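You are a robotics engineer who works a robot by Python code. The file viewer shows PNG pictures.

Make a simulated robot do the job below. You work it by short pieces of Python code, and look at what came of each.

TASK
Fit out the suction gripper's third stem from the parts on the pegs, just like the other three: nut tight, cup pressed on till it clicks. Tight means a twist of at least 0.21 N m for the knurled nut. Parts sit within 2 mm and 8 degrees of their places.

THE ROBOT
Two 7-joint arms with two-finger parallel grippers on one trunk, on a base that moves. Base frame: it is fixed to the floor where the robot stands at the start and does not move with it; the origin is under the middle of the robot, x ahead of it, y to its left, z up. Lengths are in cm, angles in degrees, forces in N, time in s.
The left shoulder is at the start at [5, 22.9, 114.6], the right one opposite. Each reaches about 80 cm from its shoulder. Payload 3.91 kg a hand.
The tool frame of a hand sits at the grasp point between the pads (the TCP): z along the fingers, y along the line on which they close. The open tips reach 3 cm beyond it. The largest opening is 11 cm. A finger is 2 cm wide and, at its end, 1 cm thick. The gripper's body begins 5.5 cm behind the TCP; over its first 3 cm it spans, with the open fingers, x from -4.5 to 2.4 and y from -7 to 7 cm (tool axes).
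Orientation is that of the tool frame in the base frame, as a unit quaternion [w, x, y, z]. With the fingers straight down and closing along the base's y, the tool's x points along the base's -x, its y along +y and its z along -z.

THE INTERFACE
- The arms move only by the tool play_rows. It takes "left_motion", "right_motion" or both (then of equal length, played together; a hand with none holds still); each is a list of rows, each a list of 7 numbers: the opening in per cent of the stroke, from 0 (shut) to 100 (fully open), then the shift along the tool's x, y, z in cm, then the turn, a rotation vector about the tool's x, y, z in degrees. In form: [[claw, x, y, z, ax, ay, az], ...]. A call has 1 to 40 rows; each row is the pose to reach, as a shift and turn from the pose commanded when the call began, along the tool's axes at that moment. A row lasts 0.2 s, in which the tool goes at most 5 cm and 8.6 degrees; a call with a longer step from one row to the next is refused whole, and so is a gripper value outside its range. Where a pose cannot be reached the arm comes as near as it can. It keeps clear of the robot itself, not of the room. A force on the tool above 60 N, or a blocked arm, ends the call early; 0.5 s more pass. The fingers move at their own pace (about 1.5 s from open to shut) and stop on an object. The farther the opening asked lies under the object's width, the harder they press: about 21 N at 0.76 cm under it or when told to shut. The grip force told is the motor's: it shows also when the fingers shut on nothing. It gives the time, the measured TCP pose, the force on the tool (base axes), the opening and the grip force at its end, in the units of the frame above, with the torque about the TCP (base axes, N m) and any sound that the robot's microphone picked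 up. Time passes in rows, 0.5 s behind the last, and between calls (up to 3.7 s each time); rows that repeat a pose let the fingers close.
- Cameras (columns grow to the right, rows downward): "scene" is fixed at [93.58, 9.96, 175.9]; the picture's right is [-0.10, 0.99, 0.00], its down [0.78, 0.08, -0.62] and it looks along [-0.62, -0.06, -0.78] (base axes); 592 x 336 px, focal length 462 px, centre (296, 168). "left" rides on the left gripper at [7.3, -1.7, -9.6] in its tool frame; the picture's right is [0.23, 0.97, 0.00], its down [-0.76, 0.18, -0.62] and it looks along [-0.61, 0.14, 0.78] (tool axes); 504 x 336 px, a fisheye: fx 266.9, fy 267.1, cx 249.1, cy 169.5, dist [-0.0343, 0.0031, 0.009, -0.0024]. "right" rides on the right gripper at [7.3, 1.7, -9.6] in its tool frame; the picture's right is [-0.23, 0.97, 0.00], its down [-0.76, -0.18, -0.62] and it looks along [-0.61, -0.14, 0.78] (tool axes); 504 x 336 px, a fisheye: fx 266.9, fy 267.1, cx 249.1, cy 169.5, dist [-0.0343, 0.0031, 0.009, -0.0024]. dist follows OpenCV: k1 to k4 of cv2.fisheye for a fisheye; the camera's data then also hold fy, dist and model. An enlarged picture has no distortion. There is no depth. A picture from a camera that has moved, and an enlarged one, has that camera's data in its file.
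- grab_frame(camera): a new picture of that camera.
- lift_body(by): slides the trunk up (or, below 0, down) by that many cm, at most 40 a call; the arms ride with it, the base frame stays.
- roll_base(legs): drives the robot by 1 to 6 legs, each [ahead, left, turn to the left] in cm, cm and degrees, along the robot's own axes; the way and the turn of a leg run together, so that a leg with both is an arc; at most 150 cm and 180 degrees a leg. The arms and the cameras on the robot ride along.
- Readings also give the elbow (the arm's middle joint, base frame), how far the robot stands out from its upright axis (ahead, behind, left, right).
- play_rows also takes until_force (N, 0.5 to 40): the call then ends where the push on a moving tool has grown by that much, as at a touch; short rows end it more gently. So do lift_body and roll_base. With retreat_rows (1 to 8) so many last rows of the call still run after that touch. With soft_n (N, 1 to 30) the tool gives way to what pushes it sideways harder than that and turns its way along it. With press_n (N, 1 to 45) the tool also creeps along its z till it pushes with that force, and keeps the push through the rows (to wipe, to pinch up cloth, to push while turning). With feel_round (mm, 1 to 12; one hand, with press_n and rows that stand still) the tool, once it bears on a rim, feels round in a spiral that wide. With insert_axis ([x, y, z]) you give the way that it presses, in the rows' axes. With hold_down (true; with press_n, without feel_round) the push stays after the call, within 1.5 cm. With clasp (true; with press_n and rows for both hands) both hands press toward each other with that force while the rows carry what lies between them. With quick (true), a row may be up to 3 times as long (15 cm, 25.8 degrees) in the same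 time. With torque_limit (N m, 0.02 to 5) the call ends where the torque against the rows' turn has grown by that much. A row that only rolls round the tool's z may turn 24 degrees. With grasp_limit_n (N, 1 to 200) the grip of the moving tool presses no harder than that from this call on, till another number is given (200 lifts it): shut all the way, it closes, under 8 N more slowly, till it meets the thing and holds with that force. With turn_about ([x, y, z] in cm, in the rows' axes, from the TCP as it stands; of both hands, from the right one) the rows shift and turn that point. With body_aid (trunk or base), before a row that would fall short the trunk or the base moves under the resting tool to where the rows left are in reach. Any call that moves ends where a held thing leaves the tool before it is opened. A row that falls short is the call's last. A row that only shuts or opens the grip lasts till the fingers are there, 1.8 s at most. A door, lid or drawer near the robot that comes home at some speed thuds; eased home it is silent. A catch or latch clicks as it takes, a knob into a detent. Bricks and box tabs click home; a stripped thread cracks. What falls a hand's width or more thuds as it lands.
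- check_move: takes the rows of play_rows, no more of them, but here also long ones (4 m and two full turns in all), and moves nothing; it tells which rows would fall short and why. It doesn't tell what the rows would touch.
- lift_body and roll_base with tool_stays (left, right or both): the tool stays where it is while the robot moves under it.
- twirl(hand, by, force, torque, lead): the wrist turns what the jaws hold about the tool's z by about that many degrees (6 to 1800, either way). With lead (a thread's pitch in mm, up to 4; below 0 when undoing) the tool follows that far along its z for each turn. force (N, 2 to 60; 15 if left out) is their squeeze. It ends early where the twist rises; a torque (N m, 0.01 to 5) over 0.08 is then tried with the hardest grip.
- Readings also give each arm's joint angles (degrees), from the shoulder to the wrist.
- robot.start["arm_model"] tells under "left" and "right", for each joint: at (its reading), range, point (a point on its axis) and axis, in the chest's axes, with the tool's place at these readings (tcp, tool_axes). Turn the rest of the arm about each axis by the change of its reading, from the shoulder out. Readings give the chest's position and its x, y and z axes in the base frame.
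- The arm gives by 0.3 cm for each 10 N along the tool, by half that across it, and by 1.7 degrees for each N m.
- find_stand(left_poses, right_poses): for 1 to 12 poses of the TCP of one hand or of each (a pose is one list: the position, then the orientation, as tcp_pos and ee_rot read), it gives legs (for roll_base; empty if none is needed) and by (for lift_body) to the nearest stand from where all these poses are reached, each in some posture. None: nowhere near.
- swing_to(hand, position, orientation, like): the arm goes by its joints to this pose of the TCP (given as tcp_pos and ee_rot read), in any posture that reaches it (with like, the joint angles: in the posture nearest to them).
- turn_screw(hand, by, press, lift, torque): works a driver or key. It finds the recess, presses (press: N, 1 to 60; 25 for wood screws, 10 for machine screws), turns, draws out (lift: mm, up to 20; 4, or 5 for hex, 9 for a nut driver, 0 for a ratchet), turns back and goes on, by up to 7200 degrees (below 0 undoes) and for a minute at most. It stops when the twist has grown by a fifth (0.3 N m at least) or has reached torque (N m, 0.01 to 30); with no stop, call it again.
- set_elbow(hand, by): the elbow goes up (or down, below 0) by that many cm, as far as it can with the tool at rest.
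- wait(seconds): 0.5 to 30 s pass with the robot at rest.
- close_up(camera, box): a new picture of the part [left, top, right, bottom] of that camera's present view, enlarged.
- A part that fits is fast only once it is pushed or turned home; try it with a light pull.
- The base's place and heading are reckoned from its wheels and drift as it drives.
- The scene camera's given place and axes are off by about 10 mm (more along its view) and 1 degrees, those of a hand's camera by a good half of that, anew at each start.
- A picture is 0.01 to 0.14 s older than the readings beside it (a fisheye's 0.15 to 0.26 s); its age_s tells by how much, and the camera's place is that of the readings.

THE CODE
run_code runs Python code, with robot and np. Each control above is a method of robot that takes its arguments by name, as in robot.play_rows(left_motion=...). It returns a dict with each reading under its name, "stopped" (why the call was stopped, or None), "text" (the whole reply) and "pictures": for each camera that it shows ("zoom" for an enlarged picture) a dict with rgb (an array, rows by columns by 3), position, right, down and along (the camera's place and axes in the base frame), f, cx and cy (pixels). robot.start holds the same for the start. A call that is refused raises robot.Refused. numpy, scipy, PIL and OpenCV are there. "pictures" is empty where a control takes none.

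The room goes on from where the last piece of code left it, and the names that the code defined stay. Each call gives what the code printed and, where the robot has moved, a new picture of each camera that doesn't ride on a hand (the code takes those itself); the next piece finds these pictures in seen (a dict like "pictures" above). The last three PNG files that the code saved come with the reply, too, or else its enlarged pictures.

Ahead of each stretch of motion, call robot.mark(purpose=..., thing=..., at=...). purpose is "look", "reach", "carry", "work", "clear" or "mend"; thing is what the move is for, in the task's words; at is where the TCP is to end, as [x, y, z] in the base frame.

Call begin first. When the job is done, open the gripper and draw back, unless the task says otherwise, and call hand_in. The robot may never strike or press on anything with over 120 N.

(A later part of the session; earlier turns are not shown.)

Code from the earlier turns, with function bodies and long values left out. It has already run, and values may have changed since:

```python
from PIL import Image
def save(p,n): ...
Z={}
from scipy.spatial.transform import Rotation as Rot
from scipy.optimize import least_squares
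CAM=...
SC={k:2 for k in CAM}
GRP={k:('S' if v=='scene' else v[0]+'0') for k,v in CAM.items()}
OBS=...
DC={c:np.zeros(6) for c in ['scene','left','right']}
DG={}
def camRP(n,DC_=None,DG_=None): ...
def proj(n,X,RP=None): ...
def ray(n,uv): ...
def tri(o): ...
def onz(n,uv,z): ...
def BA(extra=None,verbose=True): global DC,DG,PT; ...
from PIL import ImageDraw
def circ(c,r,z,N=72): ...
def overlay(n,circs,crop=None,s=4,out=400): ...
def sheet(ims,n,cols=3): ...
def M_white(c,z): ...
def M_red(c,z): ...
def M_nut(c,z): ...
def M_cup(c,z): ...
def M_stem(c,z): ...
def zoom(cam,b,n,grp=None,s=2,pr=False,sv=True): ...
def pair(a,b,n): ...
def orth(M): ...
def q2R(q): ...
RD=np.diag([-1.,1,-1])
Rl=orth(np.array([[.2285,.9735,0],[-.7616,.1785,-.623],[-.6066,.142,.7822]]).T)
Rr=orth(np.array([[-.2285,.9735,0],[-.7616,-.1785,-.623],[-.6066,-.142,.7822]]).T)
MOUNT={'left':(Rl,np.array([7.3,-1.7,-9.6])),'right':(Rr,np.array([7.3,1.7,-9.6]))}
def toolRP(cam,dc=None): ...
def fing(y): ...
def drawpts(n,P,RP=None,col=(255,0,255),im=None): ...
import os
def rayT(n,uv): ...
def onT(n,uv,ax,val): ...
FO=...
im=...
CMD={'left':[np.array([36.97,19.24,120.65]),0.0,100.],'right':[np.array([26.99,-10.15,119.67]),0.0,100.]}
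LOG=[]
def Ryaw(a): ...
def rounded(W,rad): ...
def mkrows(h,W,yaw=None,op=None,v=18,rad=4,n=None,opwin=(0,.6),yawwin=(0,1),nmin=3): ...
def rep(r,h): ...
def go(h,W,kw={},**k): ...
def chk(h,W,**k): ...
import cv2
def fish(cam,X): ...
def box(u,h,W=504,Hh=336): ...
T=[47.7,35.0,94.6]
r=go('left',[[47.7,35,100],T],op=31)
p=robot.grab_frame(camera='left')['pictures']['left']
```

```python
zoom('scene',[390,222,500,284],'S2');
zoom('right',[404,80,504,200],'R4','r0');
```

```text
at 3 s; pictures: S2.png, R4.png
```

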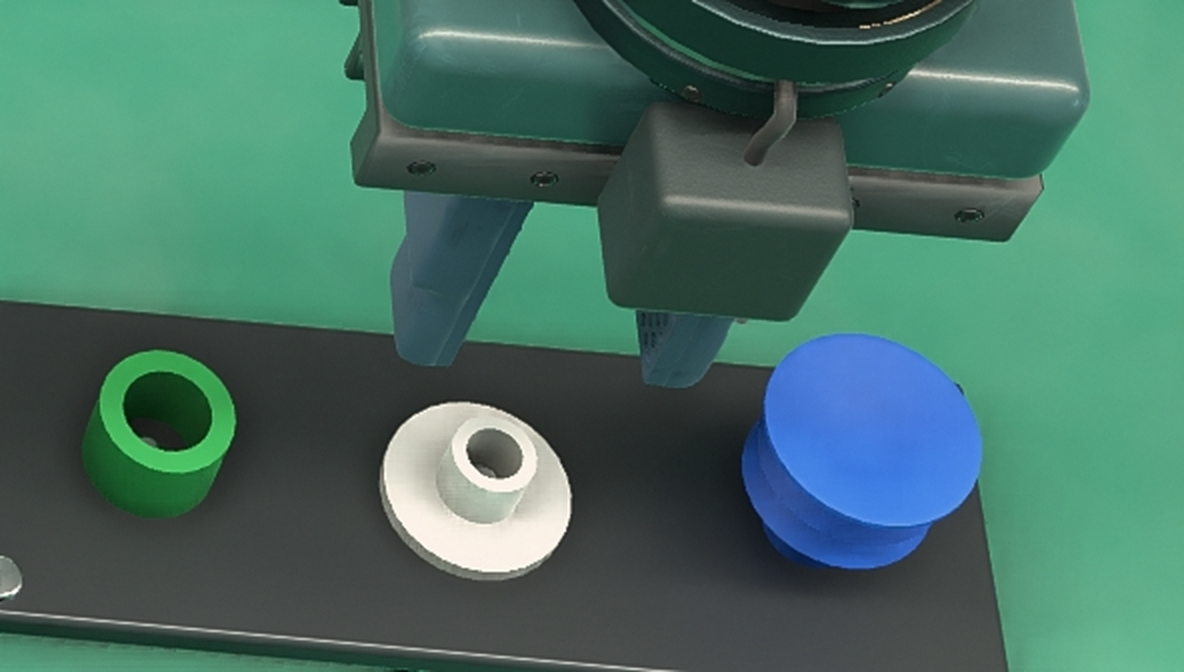

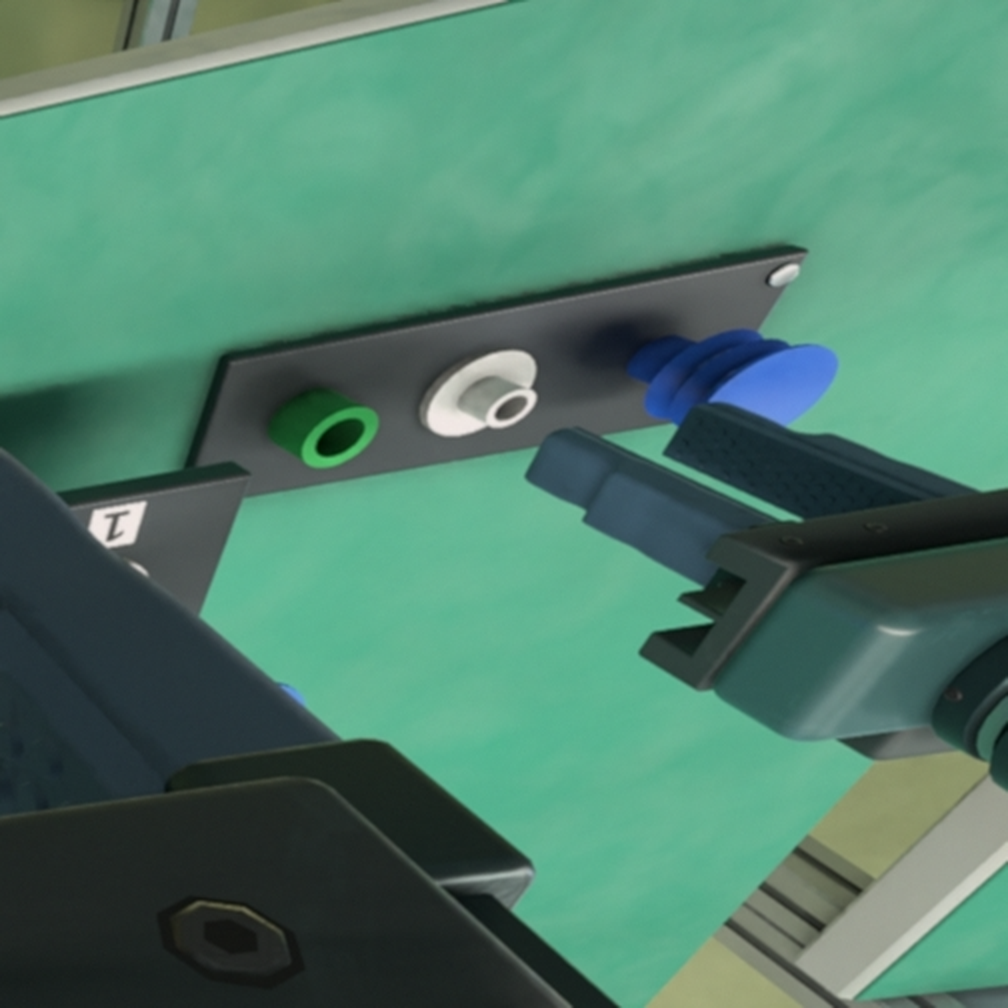

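```python
OBS['white'].update(L4=(533.5,428),L5=(522,566));OBS['green']['L5']=(292,507);OBS['blue']['L5']=(762,648);OBS['sA']['L5']=(205,561);OBS['sB']['L5']=(849,522)
# finger corner obs: (pic, uv, hand, pic giving the hand's pose, sx, sy, opening)
FOBS=[('LF1',(690,275),'left','L1',1,-1,11),('LF1',(703,620),'left','L1',-1,-1,11),('LF2',(390,257),'left','L1',1,1,11),('LF2',(222,552),'left','L1',-1,1,11),
('RF1',(612,243),'right','R1',1,-1,11),('RF1',(768,542),'right','R1',-1,-1,11),('RF2',(321,305),'right','R1',1,1,11),('RF2',(305,635),'right','R1',-1,1,11),
('L4',(786,505),'left','L4',1,1,3.41),('L4',(716,697),'left','L4',-1,1,3.41),('L4',(360,412),'left','L4',1,-1,3.41),
('R4',(695,405),'left','L4',1,1,3.41),('R4',(664,453),'left','L4',-1,1,3.41),('S2',(643,383),'left','L4',-1,1,3.41),('S2',(451,366),'left','L4',-1,-1,3.41),
('SF',(1546,765),'left','L1',-1,1,11),('SF',(1147,737),'left','L1',-1,-1,11),('SF',(213,462),'right','R1',-1,-1,11),('SF',(565,485),'right','R1',-1,1,11)]
def toolpose(n,RP=None,dc=None):
    Rc,Pc=camRP(n) if RP is None else RP;Rm,tm=toolRP(CAM[n],dc)
    Rt=Rc@Rm.T;return Rt,Pc-Rt@tm
FP=np.array([0,1.0,3.0,0.05]);FSIG=np.array([1,.05,.5,.05])
def BA(verbose=True,show=None):
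    global DC,DG,PT,FP
    names=list(OBS);groups=sorted((set(GRP[n] for o in OBS.values() for n in o)|set(GRP[f[3]] for f in FOBS))-{'S'})
    used=set(n for o in OBS.values() for n in o)|set(f[0] for f in FOBS)|set(f[3] for f in FOBS)
    cams=['scene','left','right']
    x0=np.concatenate([DC[c] for c in cams]+[DG.get(g,np.zeros(6)) for g in groups]+[tri(OBS[k]) for k in names]+[FP])
    def un(x):
        dc={c:x[6*i:6*i+6] for i,c in enumerate(cams)};o=18
        dg={g:x[o+6*i:o+6*i+6] for i,g in enumerate(groups)};o+=6*len(groups)
        return dc,dg,{k:x[o+3*i:o+3*i+3] for i,k in enumerate(names)},x[-4:]
    def fres(dc,RP,fp):
        out=[]
        for n,uv,h,pn,sx,sy,w in FOBS:
            X=np.array([fp[0]+sx*fp[1],sy*(w/2+fp[3]),fp[2]])
            if CAM[n]==h: out.append(proj(n,X,toolRP(h,dc))-uv)
            else:
                Rt,Pt=toolpose(pn,RP[pn],dc);out.append(proj(n,Rt@X+Pt,RP[n])-uv)
        return np.array(out)
    def res(x):
        dc,dg,pt,fp=un(x);r=[]
        RP={n:camRP(n,dc,dg) for n in used}
        for k in names:
            for n,uv in OBS[k].items(): r+=list((proj(n,pt[k],RP[n])-uv)/(0.6*SC[n]))
        r+=list(dc['scene']/[.7,.7,1.4,.7,.7,.7])
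        for c in ['left','right']: r+=list(dc[c]/[.4,.4,.8,.45,.45,.45])
        for g in groups: r+=list(dg[g]/[.1,.1,.1,.12,.12,.12])
        for grp in (['sA','sB','sC','sD'],['cup1','cup2','cup4'],['l3a','l3b','l3c','l3d','l4a','l4b','l4c','l4d'],['barNR','barFR','barNL','barFL']):
            zz=np.array([pt[k][2] for k in grp]);r+=list((zz-zz.mean())/0.03)
        r+=list(fres(dc,RP,fp).ravel()/2.5);r+=list((fp-[0,1,3,.05])/FSIG)
        return np.array(r)
    s=least_squares(res,x0,loss='soft_l1',f_scale=2);DC,DG,PT,FP=un(s.x)
    sd=np.sqrt(np.diag(np.linalg.inv(s.jac.T@s.jac)));a,b,c,d=un(sd)
    if verbose:
        print('cost',s.cost,len(s.fun),'FP',FP.round(2),d.round(2))
        for k in DC: print(k,DC[k].round(2),a[k].round(2))
        for k in DG: print(k,DG[k].round(2))
        print(fres(DC,{n:camRP(n) for n in used},FP).round(0).tolist())
        for k in (show or names): print(k,PT[k].round(2),c[k].round(2),{n:(proj(n,PT[k])-uv).round(1).tolist() for n,uv in OBS[k].items()})
sh=['white','blue','red','nut','tip','sA','sB','l3a']
BA(show=sh);print(toolpose('L4'))
FSIG=np.array([.02,.05,.05,.05]);BA(show=sh);print(toolpose('L4'))
```

```text
cost 35.723629933025116 243 FP [0.74 0.98 2.86 0.11] [0.33 0.01 0.32 0.01]
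scene [ 0.08  0.3   0.05 -0.57  0.3   0.3 ] [0.21 0.45 0.33 0.23 0.13 0.08]
left [-0.    0.16  0.33 -0.29 -0.    0.43] [0.08 0.26 0.37 0.2  0.13 0.07]
right [-0.17 -0.11 -0.05 -0.29 -0.26 -0.81] [0.08 0.26 0.37 0.21 0.14 0.07]
l0 [-0.02 -0.09 -0.1  -0.08  0.    0.06]
l1 [0.01 0.01 0.02 0.03 0.04 0.  ]
r0 [ 0.01  0.08  0.08 -0.01 -0.04 -0.04]
[[1.0, -1.0], [-0.0, -0.0], [-3.0, -1.0], [1.0, 3.0], [-1.0, 2.0], [1.0, -2.0], [-2.0, -1.0], [1.0, 0.0], [-0.0, -1.0], [1.0, 1.0], [-1.0, 0.0], [-1.0, 1.0], [-1.0, 3.0], [5.0, -4.0], [1.0, -4.0], [1.0, 2.0], [-0.0, 2.0], [-0.0, -0.0], [1.0, -0.0]]
white [47.53 35.04 87.51] [0.35 0.09 0.33] {'d': [0.4, 0.2], 'f': [-0.7, 0.0], 'L1': [0.1, 1.1], 'R3': [0.3, 0.9], 'L4': [0.3, -0.2], 'L5': [0.2, -1.1]}
blue [47.48 41.6  89.74] [0.35 0.1  0.33] {'d': [-0.3, -0.3], 'R3': [-1.1, -0.1], 'L5': [1.4, 0.8]}
red [ 47.04 -33.52  87.8 ] [0.37 0.14 0.34] {'c': [0.4, 0.1], 'L3': [0.1, 0.5], 'R2': [-1.2, 0.2]}
nut [ 47.4  -20.57  87.47] [0.36 0.12 0.34] {'c': [-1.1, -0.4], 'R2': [1.4, -1.0], 'L3': [0.6, 1.1]}
tip [49.47 -0.54 97.93] [0.35 0.08 0.32] {'e': [-0.3, 0.0], 'R1': [0.3, -0.1]}
sA [50.18 25.71 85.9 ] [0.36 0.08 0.34] {'d': [0.3, 0.1], 'L1': [-0.0, 0.3], 'L5': [-0.4, -0.5]}
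sB [44.8  44.31 85.9 ] [0.36 0.12 0.34] {'L1': [-1.5, -0.2], 'R3': [0.6, -0.3], 'L5': [0.7, 0.4]}
l3a [45.34 -1.46 92.47] [0.35 0.08 0.33] {'e': [-0.1, -0.2], 'R1': [0.4, 1.0], 'L3': [0.1, -1.1]}
(array([[-0.99996283,  0.00131372, -0.00244634],
       [ 0.00134968,  0.99999901, -0.00160585],
       [ 0.00254138, -0.0015178 , -1.00003457]]), array([47.70841741, 35.03102643, 94.62098005]))
cost 38.17330701222909 243 FP [0.   0.98 3.   0.11] [0.02 0.01 0.05 0.01]
scene [ 0.03  0.8  -0.29 -0.68  0.29  0.31] [0.21 0.36 0.21 0.23 0.13 0.08]
left [-0.17  0.62  0.89 -0.36 -0.01  0.42] [0.04 0.06 0.06 0.2  0.13 0.07]
right [ 0.    0.35  0.51 -0.35 -0.26 -0.8 ] [0.04 0.06 0.06 0.21 0.14 0.07]
l0 [-0.04 -0.09 -0.1  -0.09  0.01  0.07]
l1 [0.02 0.01 0.03 0.03 0.03 0.  ]
r0 [ 0.01  0.08  0.07 -0.01 -0.03 -0.04]
[[1.0, -1.0], [-0.0, -0.0], [-2.0, -1.0], [1.0, 3.0], [-1.0, 2.0], [1.0, -2.0], [-1.0, -1.0], [1.0, 0.0], [-0.0, -1.0], [1.0, 1.0], [-1.0, 0.0], [-1.0, 1.0], [-1.0, 3.0], [5.0, -4.0], [1.0, -4.0], [1.0, 2.0], [-0.0, 2.0], [-1.0, -0.0], [1.0, -0.0]]
white [48.29 35.04 87.38] [0.1  0.09 0.11] {'d': [0.5, 0.2], 'f': [-0.7, 0.0], 'L1': [0.1, 1.0], 'R3': [0.3, 0.9], 'L4': [0.3, -0.2], 'L5': [0.2, -1.0]}
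blue [48.24 41.6  89.61] [0.1  0.1  0.11] {'d': [-0.3, -0.3], 'R3': [-1.0, -0.1], 'L5': [1.4, 0.8]}
red [ 47.81 -33.52  87.67] [0.13 0.14 0.12] {'c': [0.4, 0.1], 'L3': [0.1, 0.5], 'R2': [-1.2, 0.2]}
nut [ 48.16 -20.58  87.33] [0.12 0.12 0.12] {'c': [-1.1, -0.4], 'R2': [1.4, -1.0], 'L3': [0.7, 1.1]}
tip [50.22 -0.54 97.8 ] [0.09 0.08 0.1 ] {'e': [-0.3, 0.0], 'R1': [0.3, -0.1]}
sA [50.95 25.71 85.77] [0.1  0.08 0.12] {'d': [0.3, 0.2], 'L1': [-0.0, 0.2], 'L5': [-0.4, -0.5]}
sB [45.56 44.3  85.77] [0.1  0.12 0.12] {'L1': [-1.5, -0.2], 'R3': [0.6, -0.3], 'L5': [0.7, 0.4]}
l3a [46.1  -1.46 92.33] [0.09 0.08 0.1 ] {'e': [-0.1, -0.2], 'R1': [0.4, 1.0], 'L3': [0.1, -1.1]}
(array([[-0.9999631 ,  0.00129451, -0.00234994],
       [ 0.00133025,  0.99999907, -0.0015792 ],
       [ 0.00244505, -0.00149099, -1.00003484]]), array([47.72093658, 35.03239632, 94.62958492]))
at 3 s; pictures: none, as the robot has not moved
```

```python
T=[48.27,35.01,89.2]
robot.mark(purpose='reach',thing='white flanged bush',at=T)
rows,end=mkrows('left',[[48.27,35.01,92],T],v=8,rad=1.5)
rows.append([0.]+rows[-1][1:]);end[2]=0.
r=robot.play_rows(left_motion=rows);CMD['left']=end;rep(r,'left')
zoom('left',[180,60,330,210],'L6','l2');zoom('right',[430,85,504,150],'R5','r0');zoom('scene',[400,240,480,285],'S3');
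```

```text
stopped: None | t 5.4 | tcp [48.25, 35.06, 89.22] cmd [48.27 35.01 89.2 ] | q [0.0, 0.001, 1.0, -0.001] | F [-0.6, -0.2, 1.7] M [0.03, -0.02, -0.02] | w 1.5 g 20.8 | j [94.2, 59.4, -107.1, 91.5, 92.0, -76.5, 31.5]
   left joints allow a turn about the tool's z of : [200.0, -140.0]
at 5 s; pictures: scene, L6.png, R5.png, S3.png
```

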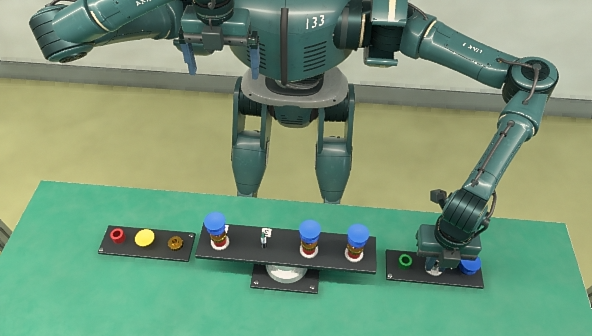

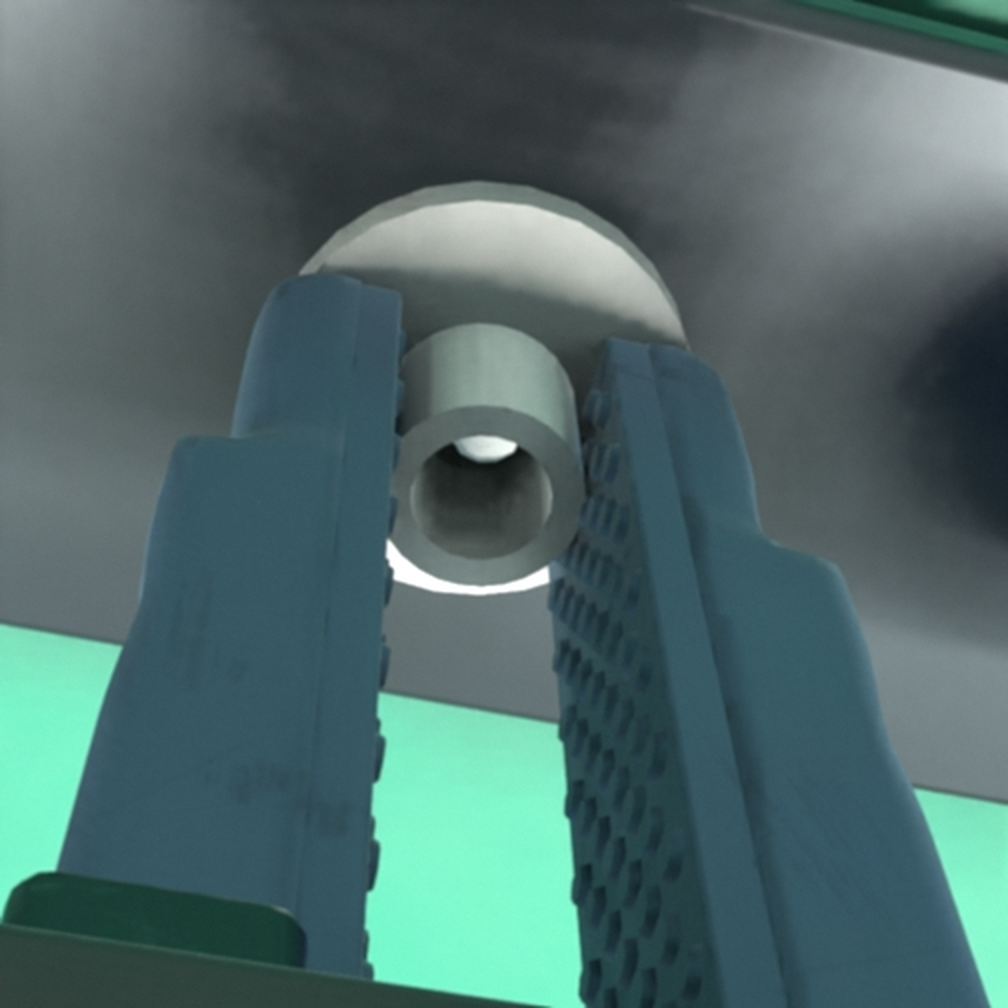

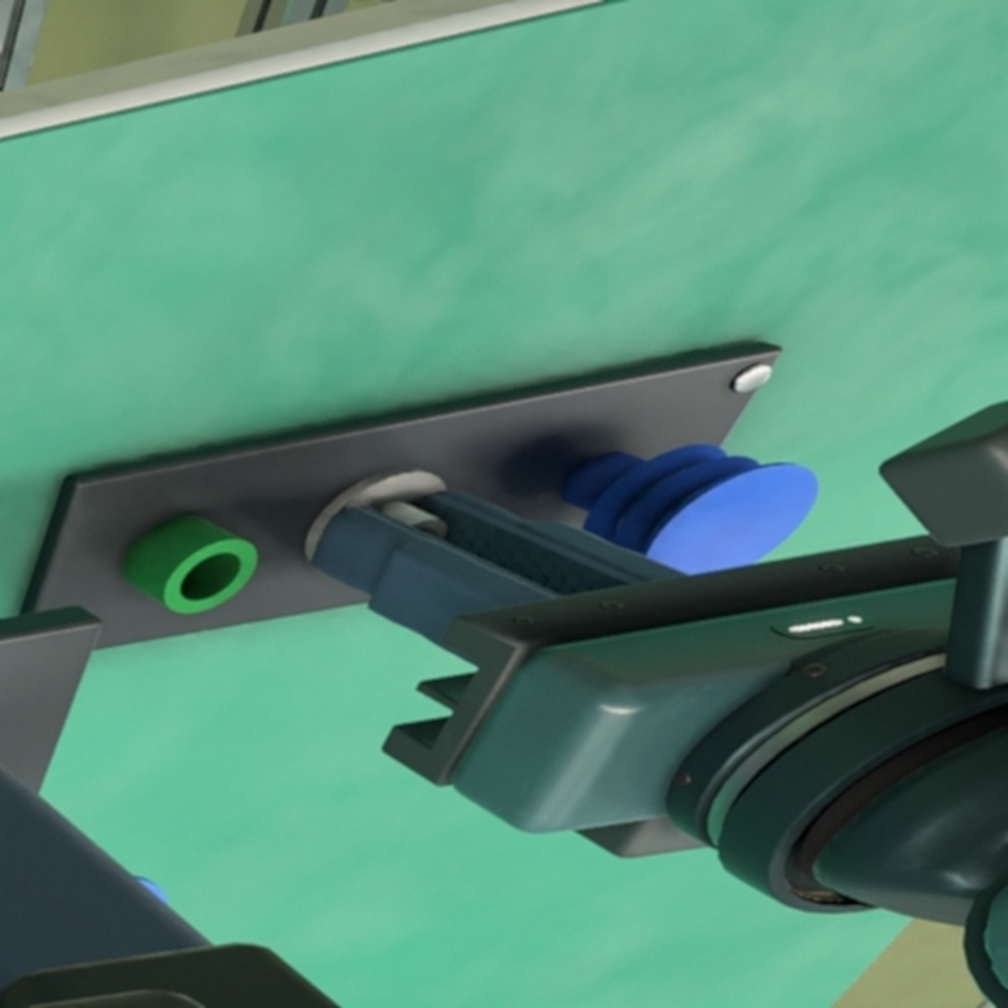

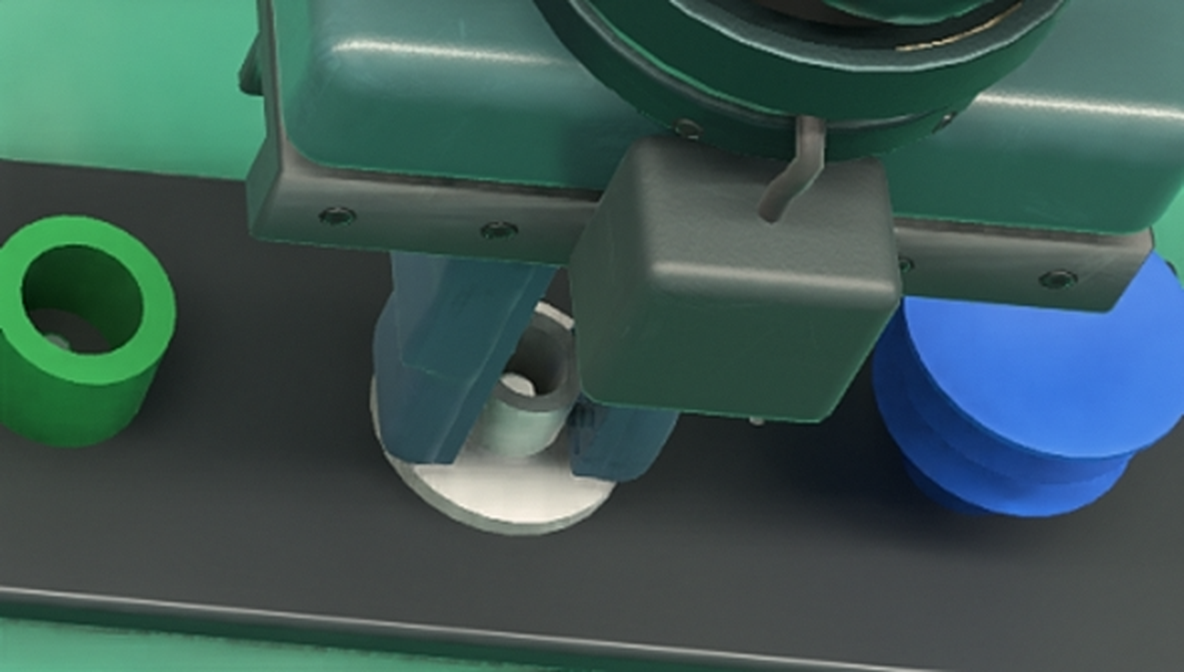

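```python
T=[50.2,-0.56,103.2]
W=[[48.27,35.01,107.5],[50.2,-0.56,107.5],T]
chk('left',W,rad=[11,3.5])
robot.mark(purpose='carry',thing='white flanged bush',at=T)
r=go('left',W,rad=[11,3.5],v=18)
p=robot.grab_frame(camera='left')['pictures']['left']
zoom('left',[180,60,330,210],'L7','l3');zoom('left',[60,0,440,230],'L8','l3');
pair(zoom('right',[295,130,375,210],'R6','r0',sv=False),zoom('scene',[215,200,315,256],'S4',sv=False),'P.png')
```

```text
18 every row is in reach
stopped: None | t 9.4 | tcp [50.24, -0.66, 103.21] cmd [ 50.2   -0.56 103.2 ] | q [-0.001, 0.0, 1.0, -0.002] | F [0.4, 0.1, -0.3] M [0.02, 0.02, -0.02] | w 1.5 g 20.8 | j [104.4, 8.2, -97.2, 72.4, 105.4, -89.4, 63.3]
   left joints allow a turn about the tool's z of : [230.0, -110.0]
at 9 s; pictures: scene, L7.png, L8.png
```

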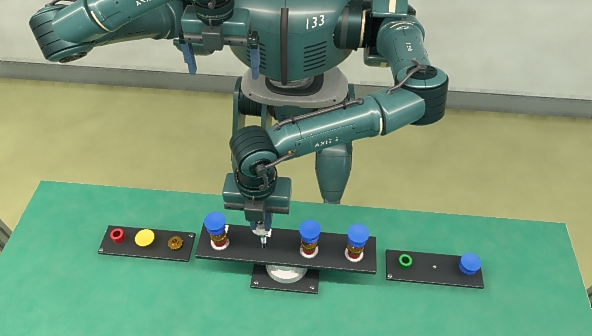

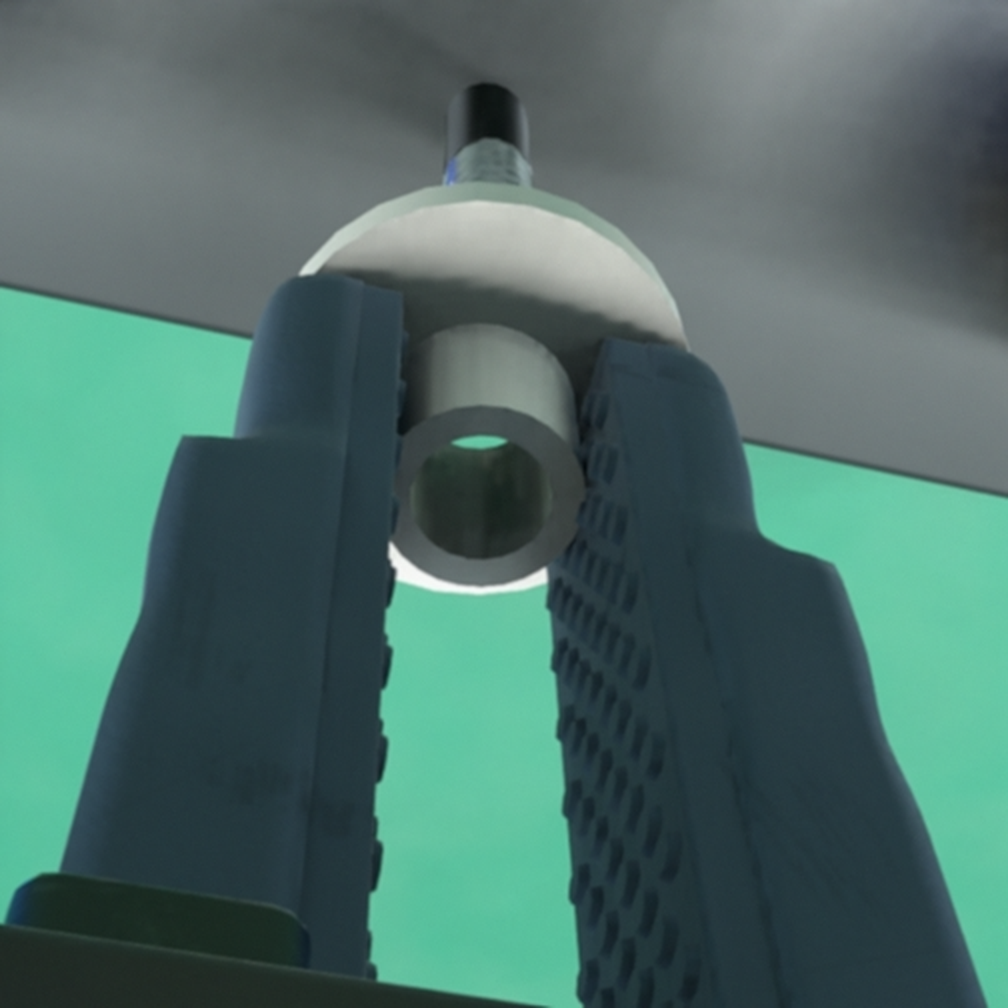

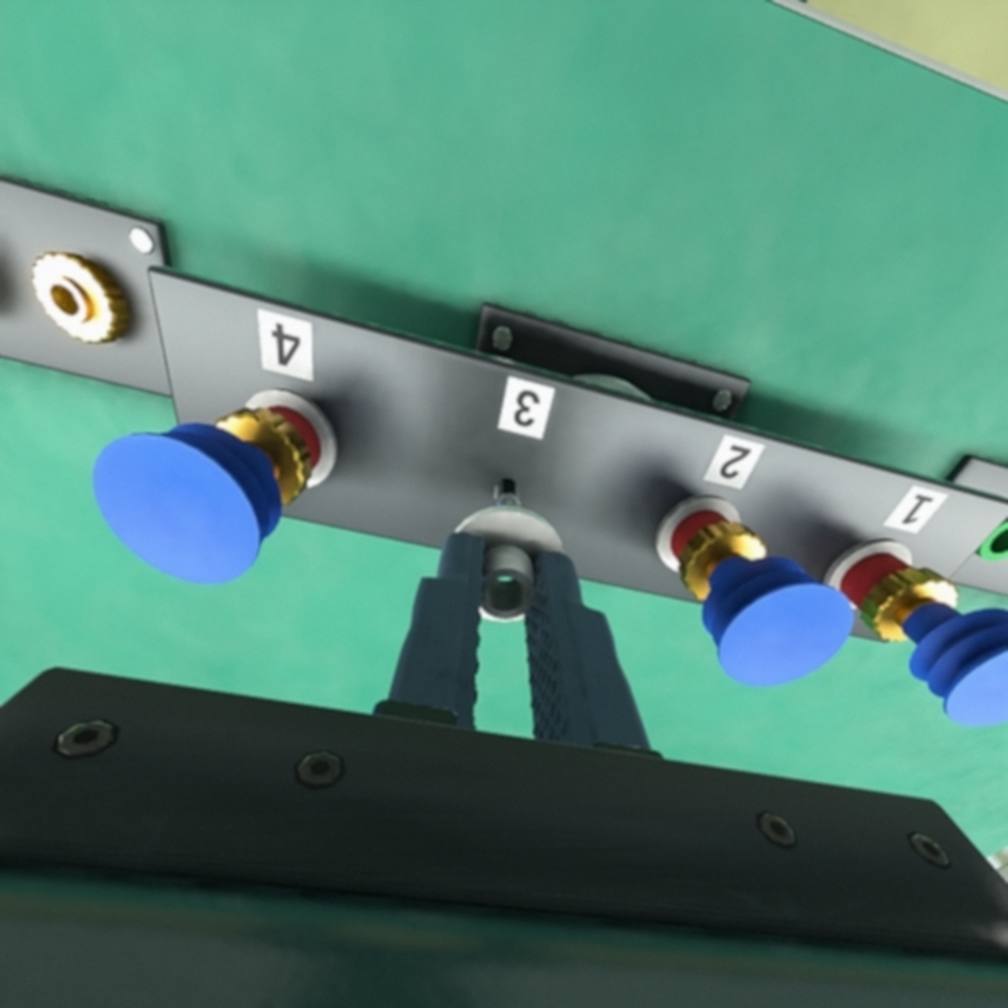

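```python
for k,uv in dict(l3a=(508,375),l3b=(555,386.5),l3c=(542,440),l3d=(498,429),l4a=(257,309),l4b=(312,321),l4c=(313,381),l4d=(261,369),cup4=(176,507),cup2=(785,633),sC=(141,239),nut=(65,300),barNR=(149,268)).items(): OBS[k]['L8']=uv
BA(show=['tip','l3a','l3c','l4a','cup2','cup4','nut','sC'])
Rt,Pt=toolpose('L7');print(Pt,Rt.round(4))
# bush top centre in tool frame
for z in [1.75,1.85,1.95]:
    X=onT('L7',(482,495),2,z);print(X,Rt@X+Pt, np.linalg.norm(onT('L7',(482,406),2,z)-onT('L7',(482,584),2,z)))
X=Rt@onT('L7',(482,495),2,1.85)+Pt
zb=PT['l3a'][2]-.03;zt=PT['white'][2]-1.7
M=M_white(X,X[2]-1.7)+M_stem(PT['tip'],zb)
sheet([overlay(n,M,out=660) for n in ['L7','R6','S4']],'o1.png')
```

```text
cost 51.58065603334586 275 FP [0.   0.98 3.   0.11] [0.02 0.01 0.05 0.01]
scene [ 0.05  0.8  -0.32 -0.7   0.29  0.28] [0.19 0.34 0.2  0.22 0.12 0.07]
left [-0.17  0.67  0.9  -0.17  0.    0.43] [0.03 0.06 0.06 0.19 0.12 0.07]
right [-0.01  0.35  0.51 -0.36 -0.24 -0.8 ] [0.04 0.06 0.05 0.2  0.13 0.07]
l0 [-0.03 -0.08 -0.13 -0.05 -0.13  0.1 ]
l1 [0.05 0.04 0.   0.04 0.02 0.02]
l3 [-0.06 -0.05  0.08 -0.05  0.21 -0.03]
r0 [ 0.03  0.08  0.04 -0.01 -0.03 -0.02]
[[1.0, -1.0], [-0.0, -0.0], [-3.0, -1.0], [1.0, 3.0], [-1.0, 2.0], [1.0, -2.0], [-1.0, -0.0], [1.0, 0.0], [-0.0, -1.0], [1.0, 1.0], [-1.0, 0.0], [-1.0, 2.0], [-1.0, 3.0], [6.0, -4.0], [1.0, -4.0], [1.0, 2.0], [-0.0, 2.0], [-1.0, -0.0], [1.0, -0.0]]
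tip [50.26 -0.52 97.77] [0.08 0.07 0.09] {'e': [-0.3, 0.0], 'R1': [0.3, -0.1]}
l3a [46.14 -1.44 92.29] [0.08 0.07 0.09] {'e': [-0.1, 0.1], 'R1': [0.3, 1.2], 'L3': [0.2, -1.0], 'L8': [0.2, -0.8]}
l3c [48.01  0.41 92.31] [0.08 0.07 0.09] {'e': [0.2, 0.6], 'R1': [0.2, 0.0], 'L3': [-0.2, -0.1], 'L8': [-0.5, -1.3]}
l4a [ 46.18 -10.47  92.29] [0.09 0.08 0.1 ] {'R1': [-0.0, 1.8], 'L3': [0.7, -0.3], 'L8': [0.2, -1.5]}
cup2 [ 50.25   8.53 100.55] [0.07 0.06 0.09] {'b': [-0.0, -0.2], 'e': [0.7, 0.2], 'L2': [-0.9, -0.6], 'L8': [0.0, 2.0]}
cup4 [ 50.22  -9.56 100.58] [0.08 0.07 0.09] {'a': [-0.1, -0.4], 'R1': [-1.2, -1.0], 'L3': [-0.4, 0.1], 'L8': [1.6, 1.9]}
nut [ 48.22 -20.56  87.29] [0.1  0.1  0.11] {'c': [-1.2, -0.3], 'R2': [1.4, -0.6], 'L3': [0.6, 1.4], 'L8': [0.4, -1.0]}
sC [ 45.53 -17.8   85.72] [0.1  0.09 0.11] {'c': [0.3, -0.1], 'R2': [-0.8, 0.1], 'L3': [-0.3, -0.2], 'L8': [0.3, 1.0]}
[ 50.32557132  -0.66199328 103.18060338] [[-1.     -0.0007 -0.0062]
 [-0.0006  1.     -0.005 ]
 [ 0.0062 -0.005  -1.    ]]
[0.03387929 0.00899636 1.75      ] [ 50.28079278  -0.66171873 101.43076744] 1.5809962842392429
[-0.02194673  0.02372321  1.85      ] [ 50.33598823  -0.64745332 101.33034527] 1.5952850971164925
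[-0.07777274  0.03845005  1.95      ] [ 50.39118368  -0.6331879  101.22992311] 1.6095739099937456
at 9 s; pictures: o1.png
```

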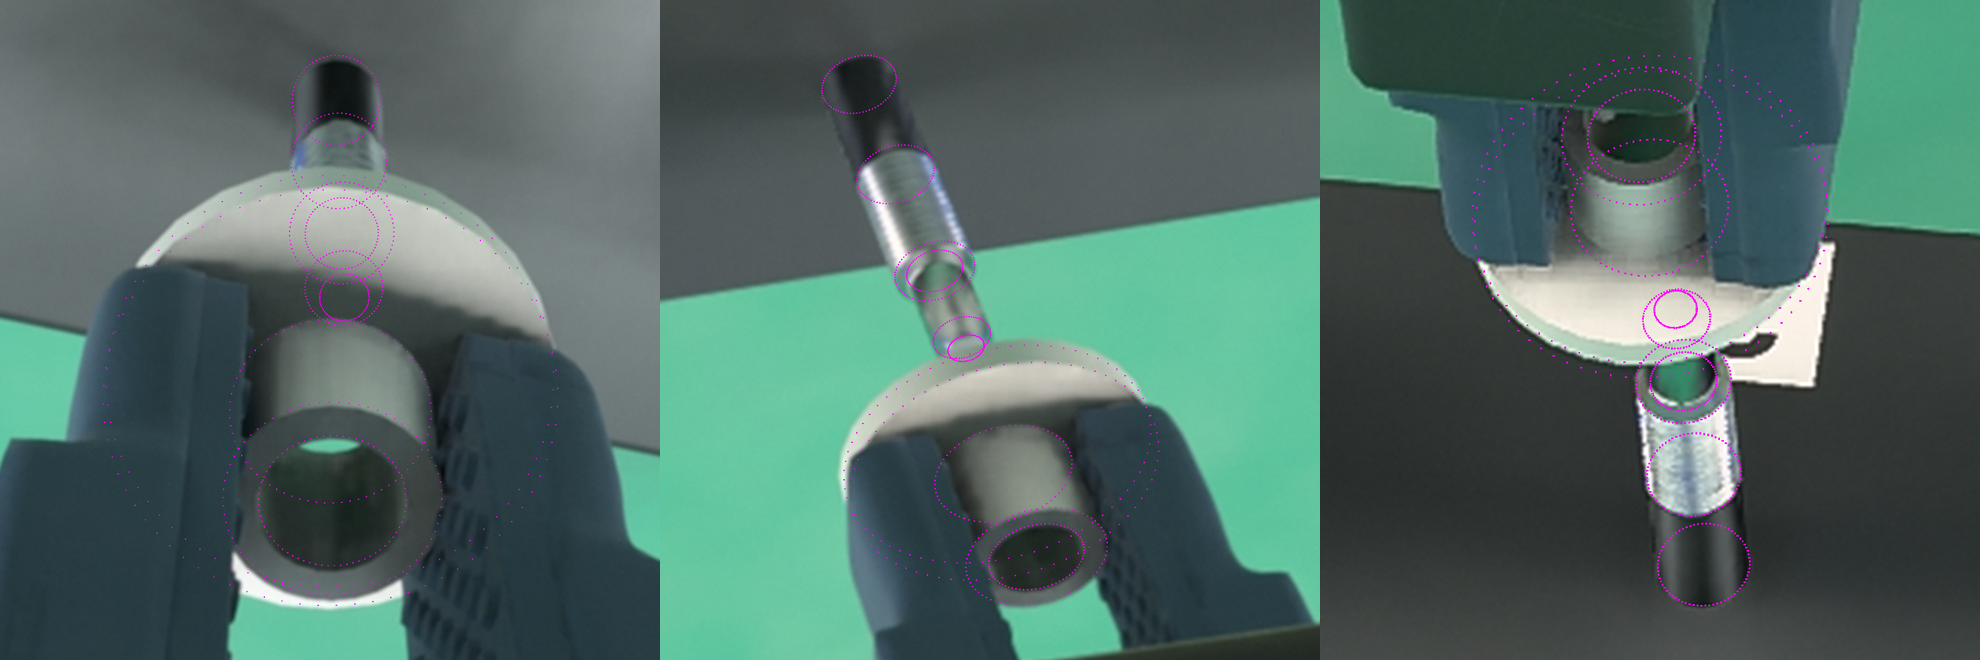

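```python
def descend(h,dx,dy,ds,nlat=2,**kw):
    p0,a0,o0=CMD[h];R=Ryaw(a0);rows=[]
    for i,d in enumerate(ds):
        f=min(1,(i+1)/nlat);rows.append([float(o0),*map(float,R.T@np.array([dx*f,dy*f,-d])),0.,0.,0.])
    r=robot.play_rows(**{h+'_motion':rows},**kw);CMD[h]=[p0+[dx,dy,-ds[-1]],a0,o0];rep(r,h);return r
robot.mark(purpose='carry',thing='white flanged bush',at=[50.22,-0.4,95.7])
r=descend('left',.02,.16,[.4,.9,1.4,1.9,2.4,2.85,3.2,3.45,3.7,4.0,4.4,4.9,5.4,5.9,6.4,6.8,7.1,7.3,7.42,7.52,7.6],until_force=5)
print(r['text'][:400])
zoom('left',[180,60,330,210],'L9','l4');
zoom('right',[295,130,375,210],'R7','r0',sv=False),zoom('scene',[215,210,315,266],'S5',sv=False)
M=M_white(PT['tip'],zb)+M_stem(PT['tip'],zb)
sheet([overlay(n,M,out=660) for n in ['L9','R7','S5']],'o1.png');print(toolpose('L9')[1])
```

```text
stopped: stopped in row 15 (left hand): the force on the tool changed by as much as was asked; the commanded pose now lies on the row's line, as far along as the tool got | t 12.8 | tcp [50.27, -0.28, 97.88] cmd [50.22 -0.4  95.6 ] | q [0.0, 0.001, 1.0, -0.002] | F [-0.4, -0.4, -0.1] M [0.02, -0.02, -0.01] | w 1.5 g 21.2 | j [100.0, 8.9, -100.4, 74.6, 102.1, -84.1, 64.2]
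   left joints allow a turn about the tool's z of : [230.0, -110.0]
   stopped in row 15 (left hand) : the force on the tool changed by as much as was asked; the commanded pose now lies on the row's line, as far along as the tool got
clock: 12.8
left_tcp_pos: [50.27, -0.28, 97.88]
left_ee_rot: [0.0, 0.001, 1.0, -0.002]
left_ft_force: [-0.4, -0.4, -0.1]
left_moment: [0.02, -0.02, -0.01]
left_gripper_width: 1.5
left_grip_force: 21.2
left_joint angles: [100.0, 8.9, -100.4, 74.6, 102.1, -84.1, 64.2]
left_elbow: [35.79, 25.82, 119.73]
right_tcp_pos: [27.04, -10.11, 119.73]
right_ee_rot: [-0.001, 0.0, 1.0, 0.0]
right_ft_force: [0.6,
[50.37701032 -0.48577619 97.79703001]
at 13 s; pictures: scene, L9.png, o1.png
```

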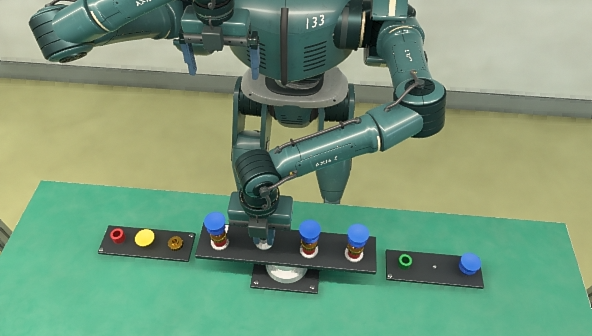

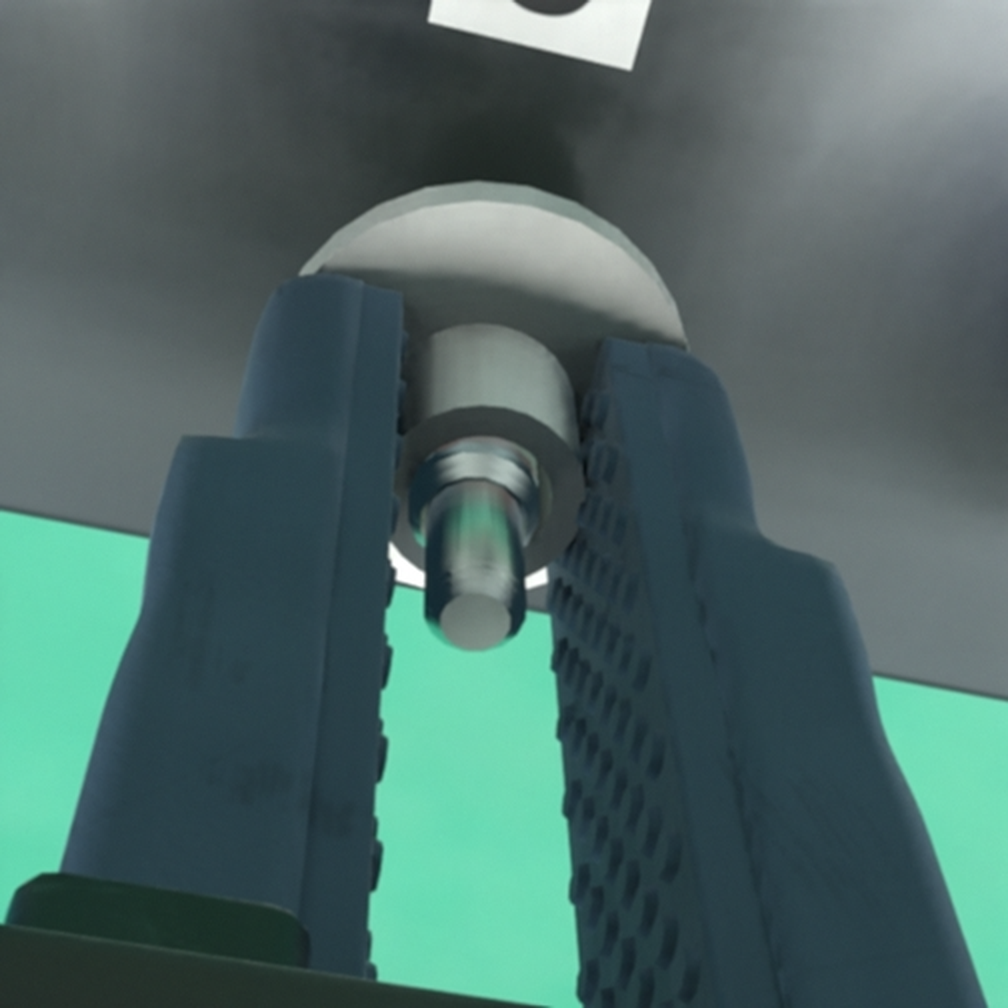

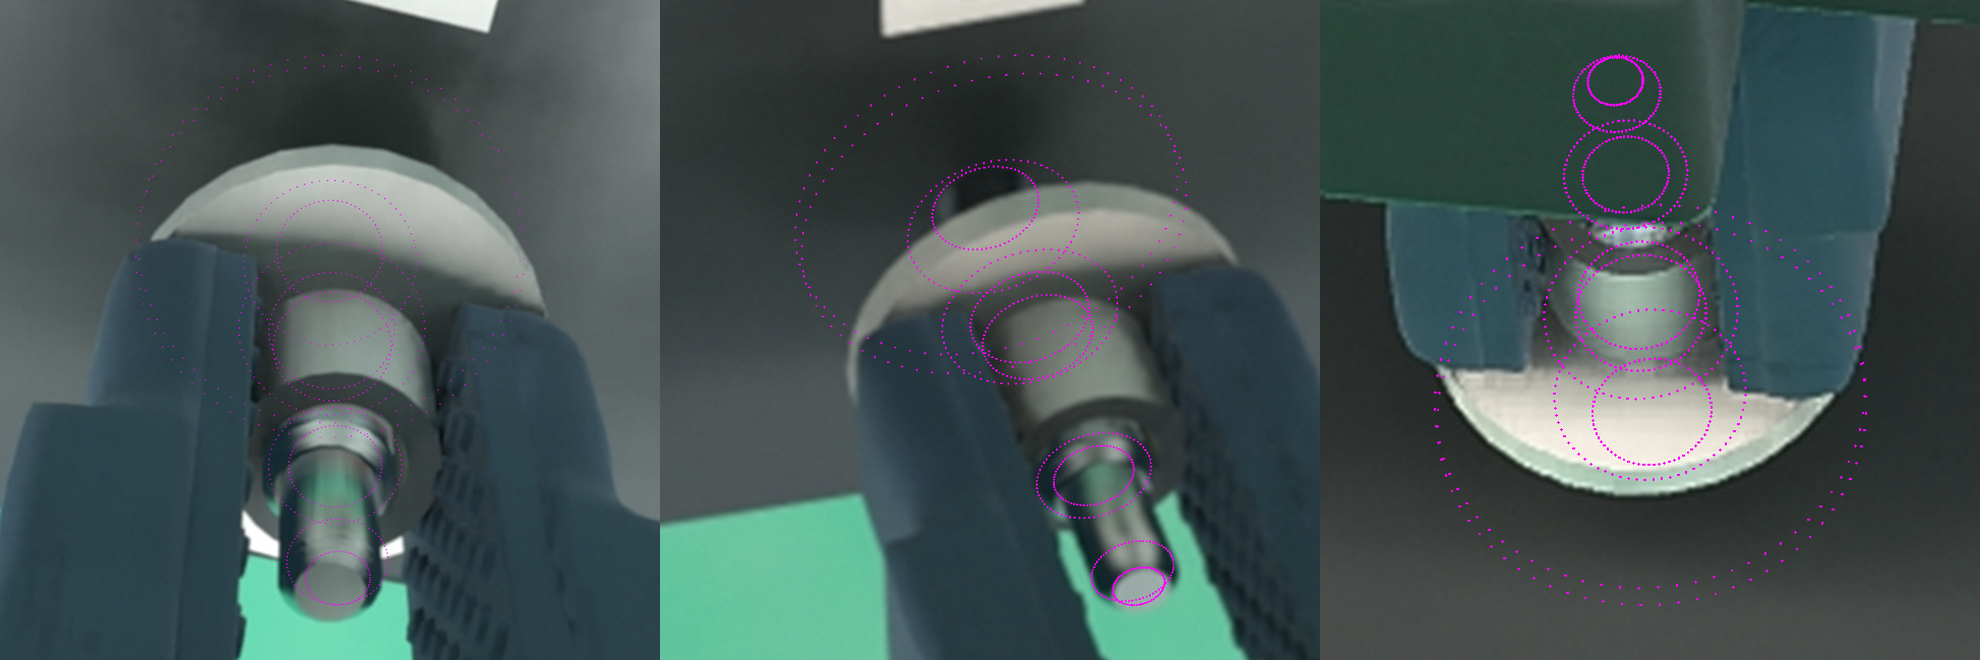

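```python
zoom('left',[225,115,280,170],'L10','l4');
for k,uv in dict(l3c=(632,70),l3d=(428,21),tip=(475,623)).items(): OBS[k]['L9']=uv
OBS['white']['L6']=(482,495)
OBS['white'].pop('L6')
BA(show=['tip','l3c','l3d'])
Rt,Pt=toolpose('L9');print(Pt,Rt.round(4))
for z in [0,1.5,3.5]: print('stem in tool',Rt.T@(PT['tip']-[0,0,z]-Pt))
print('bush',onT('L9',(482,495),2,1.8))
```

```text
cost 54.89474910951263 287 FP [0.   0.98 3.   0.1 ] [0.02 0.01 0.05 0.01]
scene [ 0.03  0.76 -0.31 -0.72  0.29  0.3 ] [0.19 0.34 0.19 0.21 0.11 0.07]
left [-0.16  0.64  0.89 -0.26 -0.04  0.42] [0.03 0.06 0.05 0.19 0.12 0.07]
right [-0.    0.35  0.51 -0.37 -0.25 -0.8 ] [0.04 0.06 0.05 0.2  0.13 0.07]
l0 [-0.04 -0.1  -0.11 -0.04 -0.1   0.1 ]
l1 [0.05 0.02 0.04 0.04 0.02 0.01]
l3 [-0.07 -0.06  0.12 -0.06  0.24 -0.03]
l4 [ 0.03  0.04 -0.13 -0.   -0.04  0.01]
r0 [ 0.03  0.08  0.07 -0.01 -0.04 -0.03]
[[1.0, -1.0], [-0.0, -0.0], [-2.0, -1.0], [1.0, 3.0], [-1.0, 2.0], [1.0, -2.0], [-1.0, -0.0], [1.0, 0.0], [-0.0, -1.0], [1.0, 1.0], [-1.0, 0.0], [-1.0, 1.0], [-1.0, 3.0], [5.0, -4.0], [1.0, -4.0], [1.0, 2.0], [-0.0, 2.0], [-0.0, -0.0], [1.0, -0.0]]
tip [50.27 -0.53 97.84] [0.07 0.06 0.08] {'e': [-0.5, 0.3], 'R1': [0.5, 1.4], 'L9': [0.2, -0.5]}
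l3c [48.    0.39 92.35] [0.07 0.06 0.09] {'e': [-0.1, 0.2], 'R1': [-0.3, -0.4], 'L3': [-0.4, -0.3], 'L8': [-0.6, -1.6], 'L9': [0.3, 0.4]}
l3d [48.   -1.43 92.35] [0.07 0.06 0.09] {'R1': [1.0, 0.0], 'L3': [1.1, 0.2], 'L8': [-0.1, -1.5], 'L9': [-0.5, 0.1]}
[50.4088902  -0.44223179 97.67530133] [[-1.     -0.0005 -0.0006]
 [-0.0005  1.     -0.0019]
 [ 0.0006 -0.0019 -1.    ]]
stem in tool [ 0.13707811 -0.08813748 -0.1688605 ]
stem in tool [ 0.13623297 -0.08529768  1.33119082]
stem in tool [ 0.13510612 -0.08151128  3.33125926]
bush [0.00826569 0.01743009 1.8       ]
at 13 s; pictures: L10.png
```

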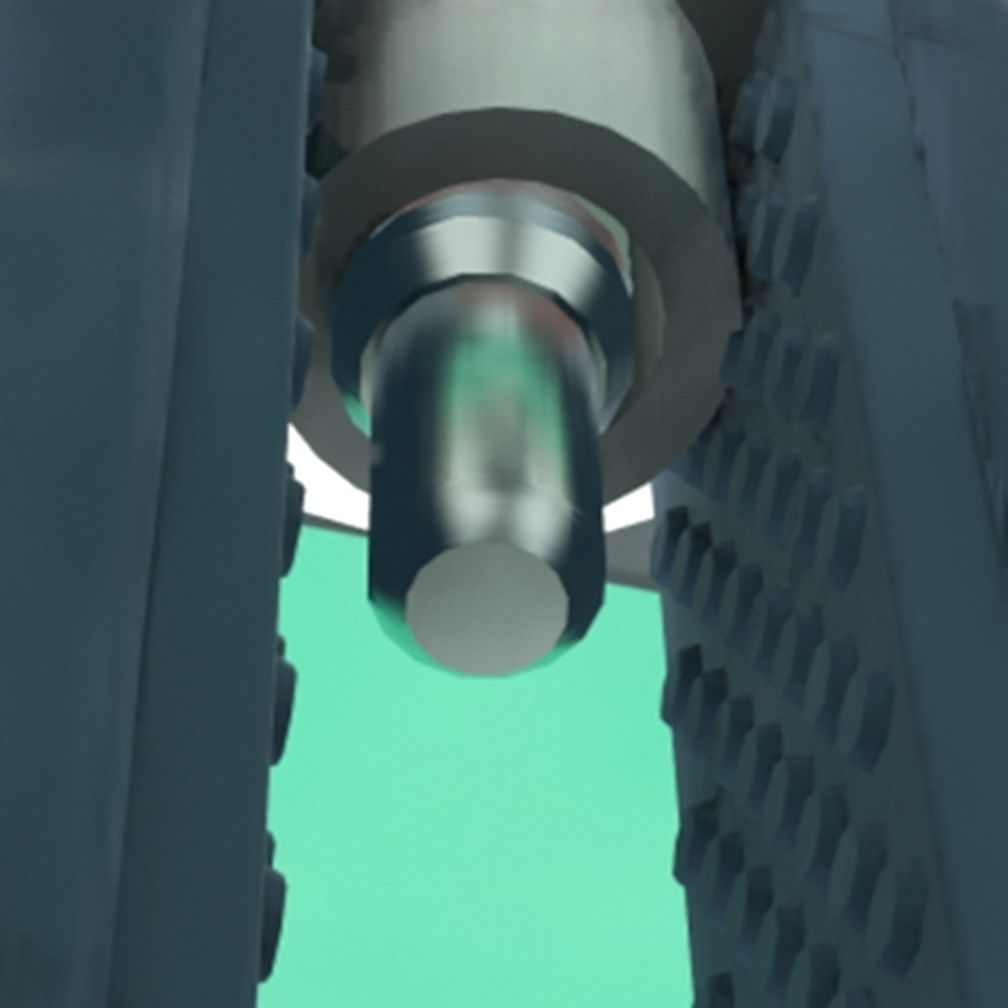

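```python
CMD['left'][0]=np.array([50.22,-0.4,97.82])
robot.mark(purpose='carry',thing='white flanged bush',at=[50.15,-0.47,95.7])
r=descend('left',-.07,-.075,[.0,.15,.4,.8,1.2,1.55,1.8,1.95,2.08,2.2,2.3],nlat=1,until_force=8)
zoom('left',[180,60,330,210],'L11','l5',sv=False);
zoom('right',[295,130,375,210],'R7','r0',sv=False),zoom('scene',[215,210,315,266],'S5',sv=False)
zb=PT['l3c'][2]-.03
M=M_white(PT['tip'],zb)+M_stem(PT['tip'],zb)[2:]
sheet([overlay(n,M,out=660) for n in ['L11','R7','S5']],'o1.png');print(toolpose('L11')[1])
```

```text
stopped: None | t 15.3 | tcp [50.2, -0.46, 95.88] cmd [50.15 -0.48 95.52] | q [0.0, -0.001, 1.0, 0.0] | F [0.5, 1.3, 2.8] M [0.04, -0.02, 0.0] | w 1.5 g 21.2 | j [98.0, 8.6, -101.3, 74.7, 100.3, -82.5, 64.8]
   left joints allow a turn about the tool's z of : [230.0, -110.0]
[50.38907901 -0.52465132 95.9074877 ]
at 15 s; pictures: scene, o1.png
```

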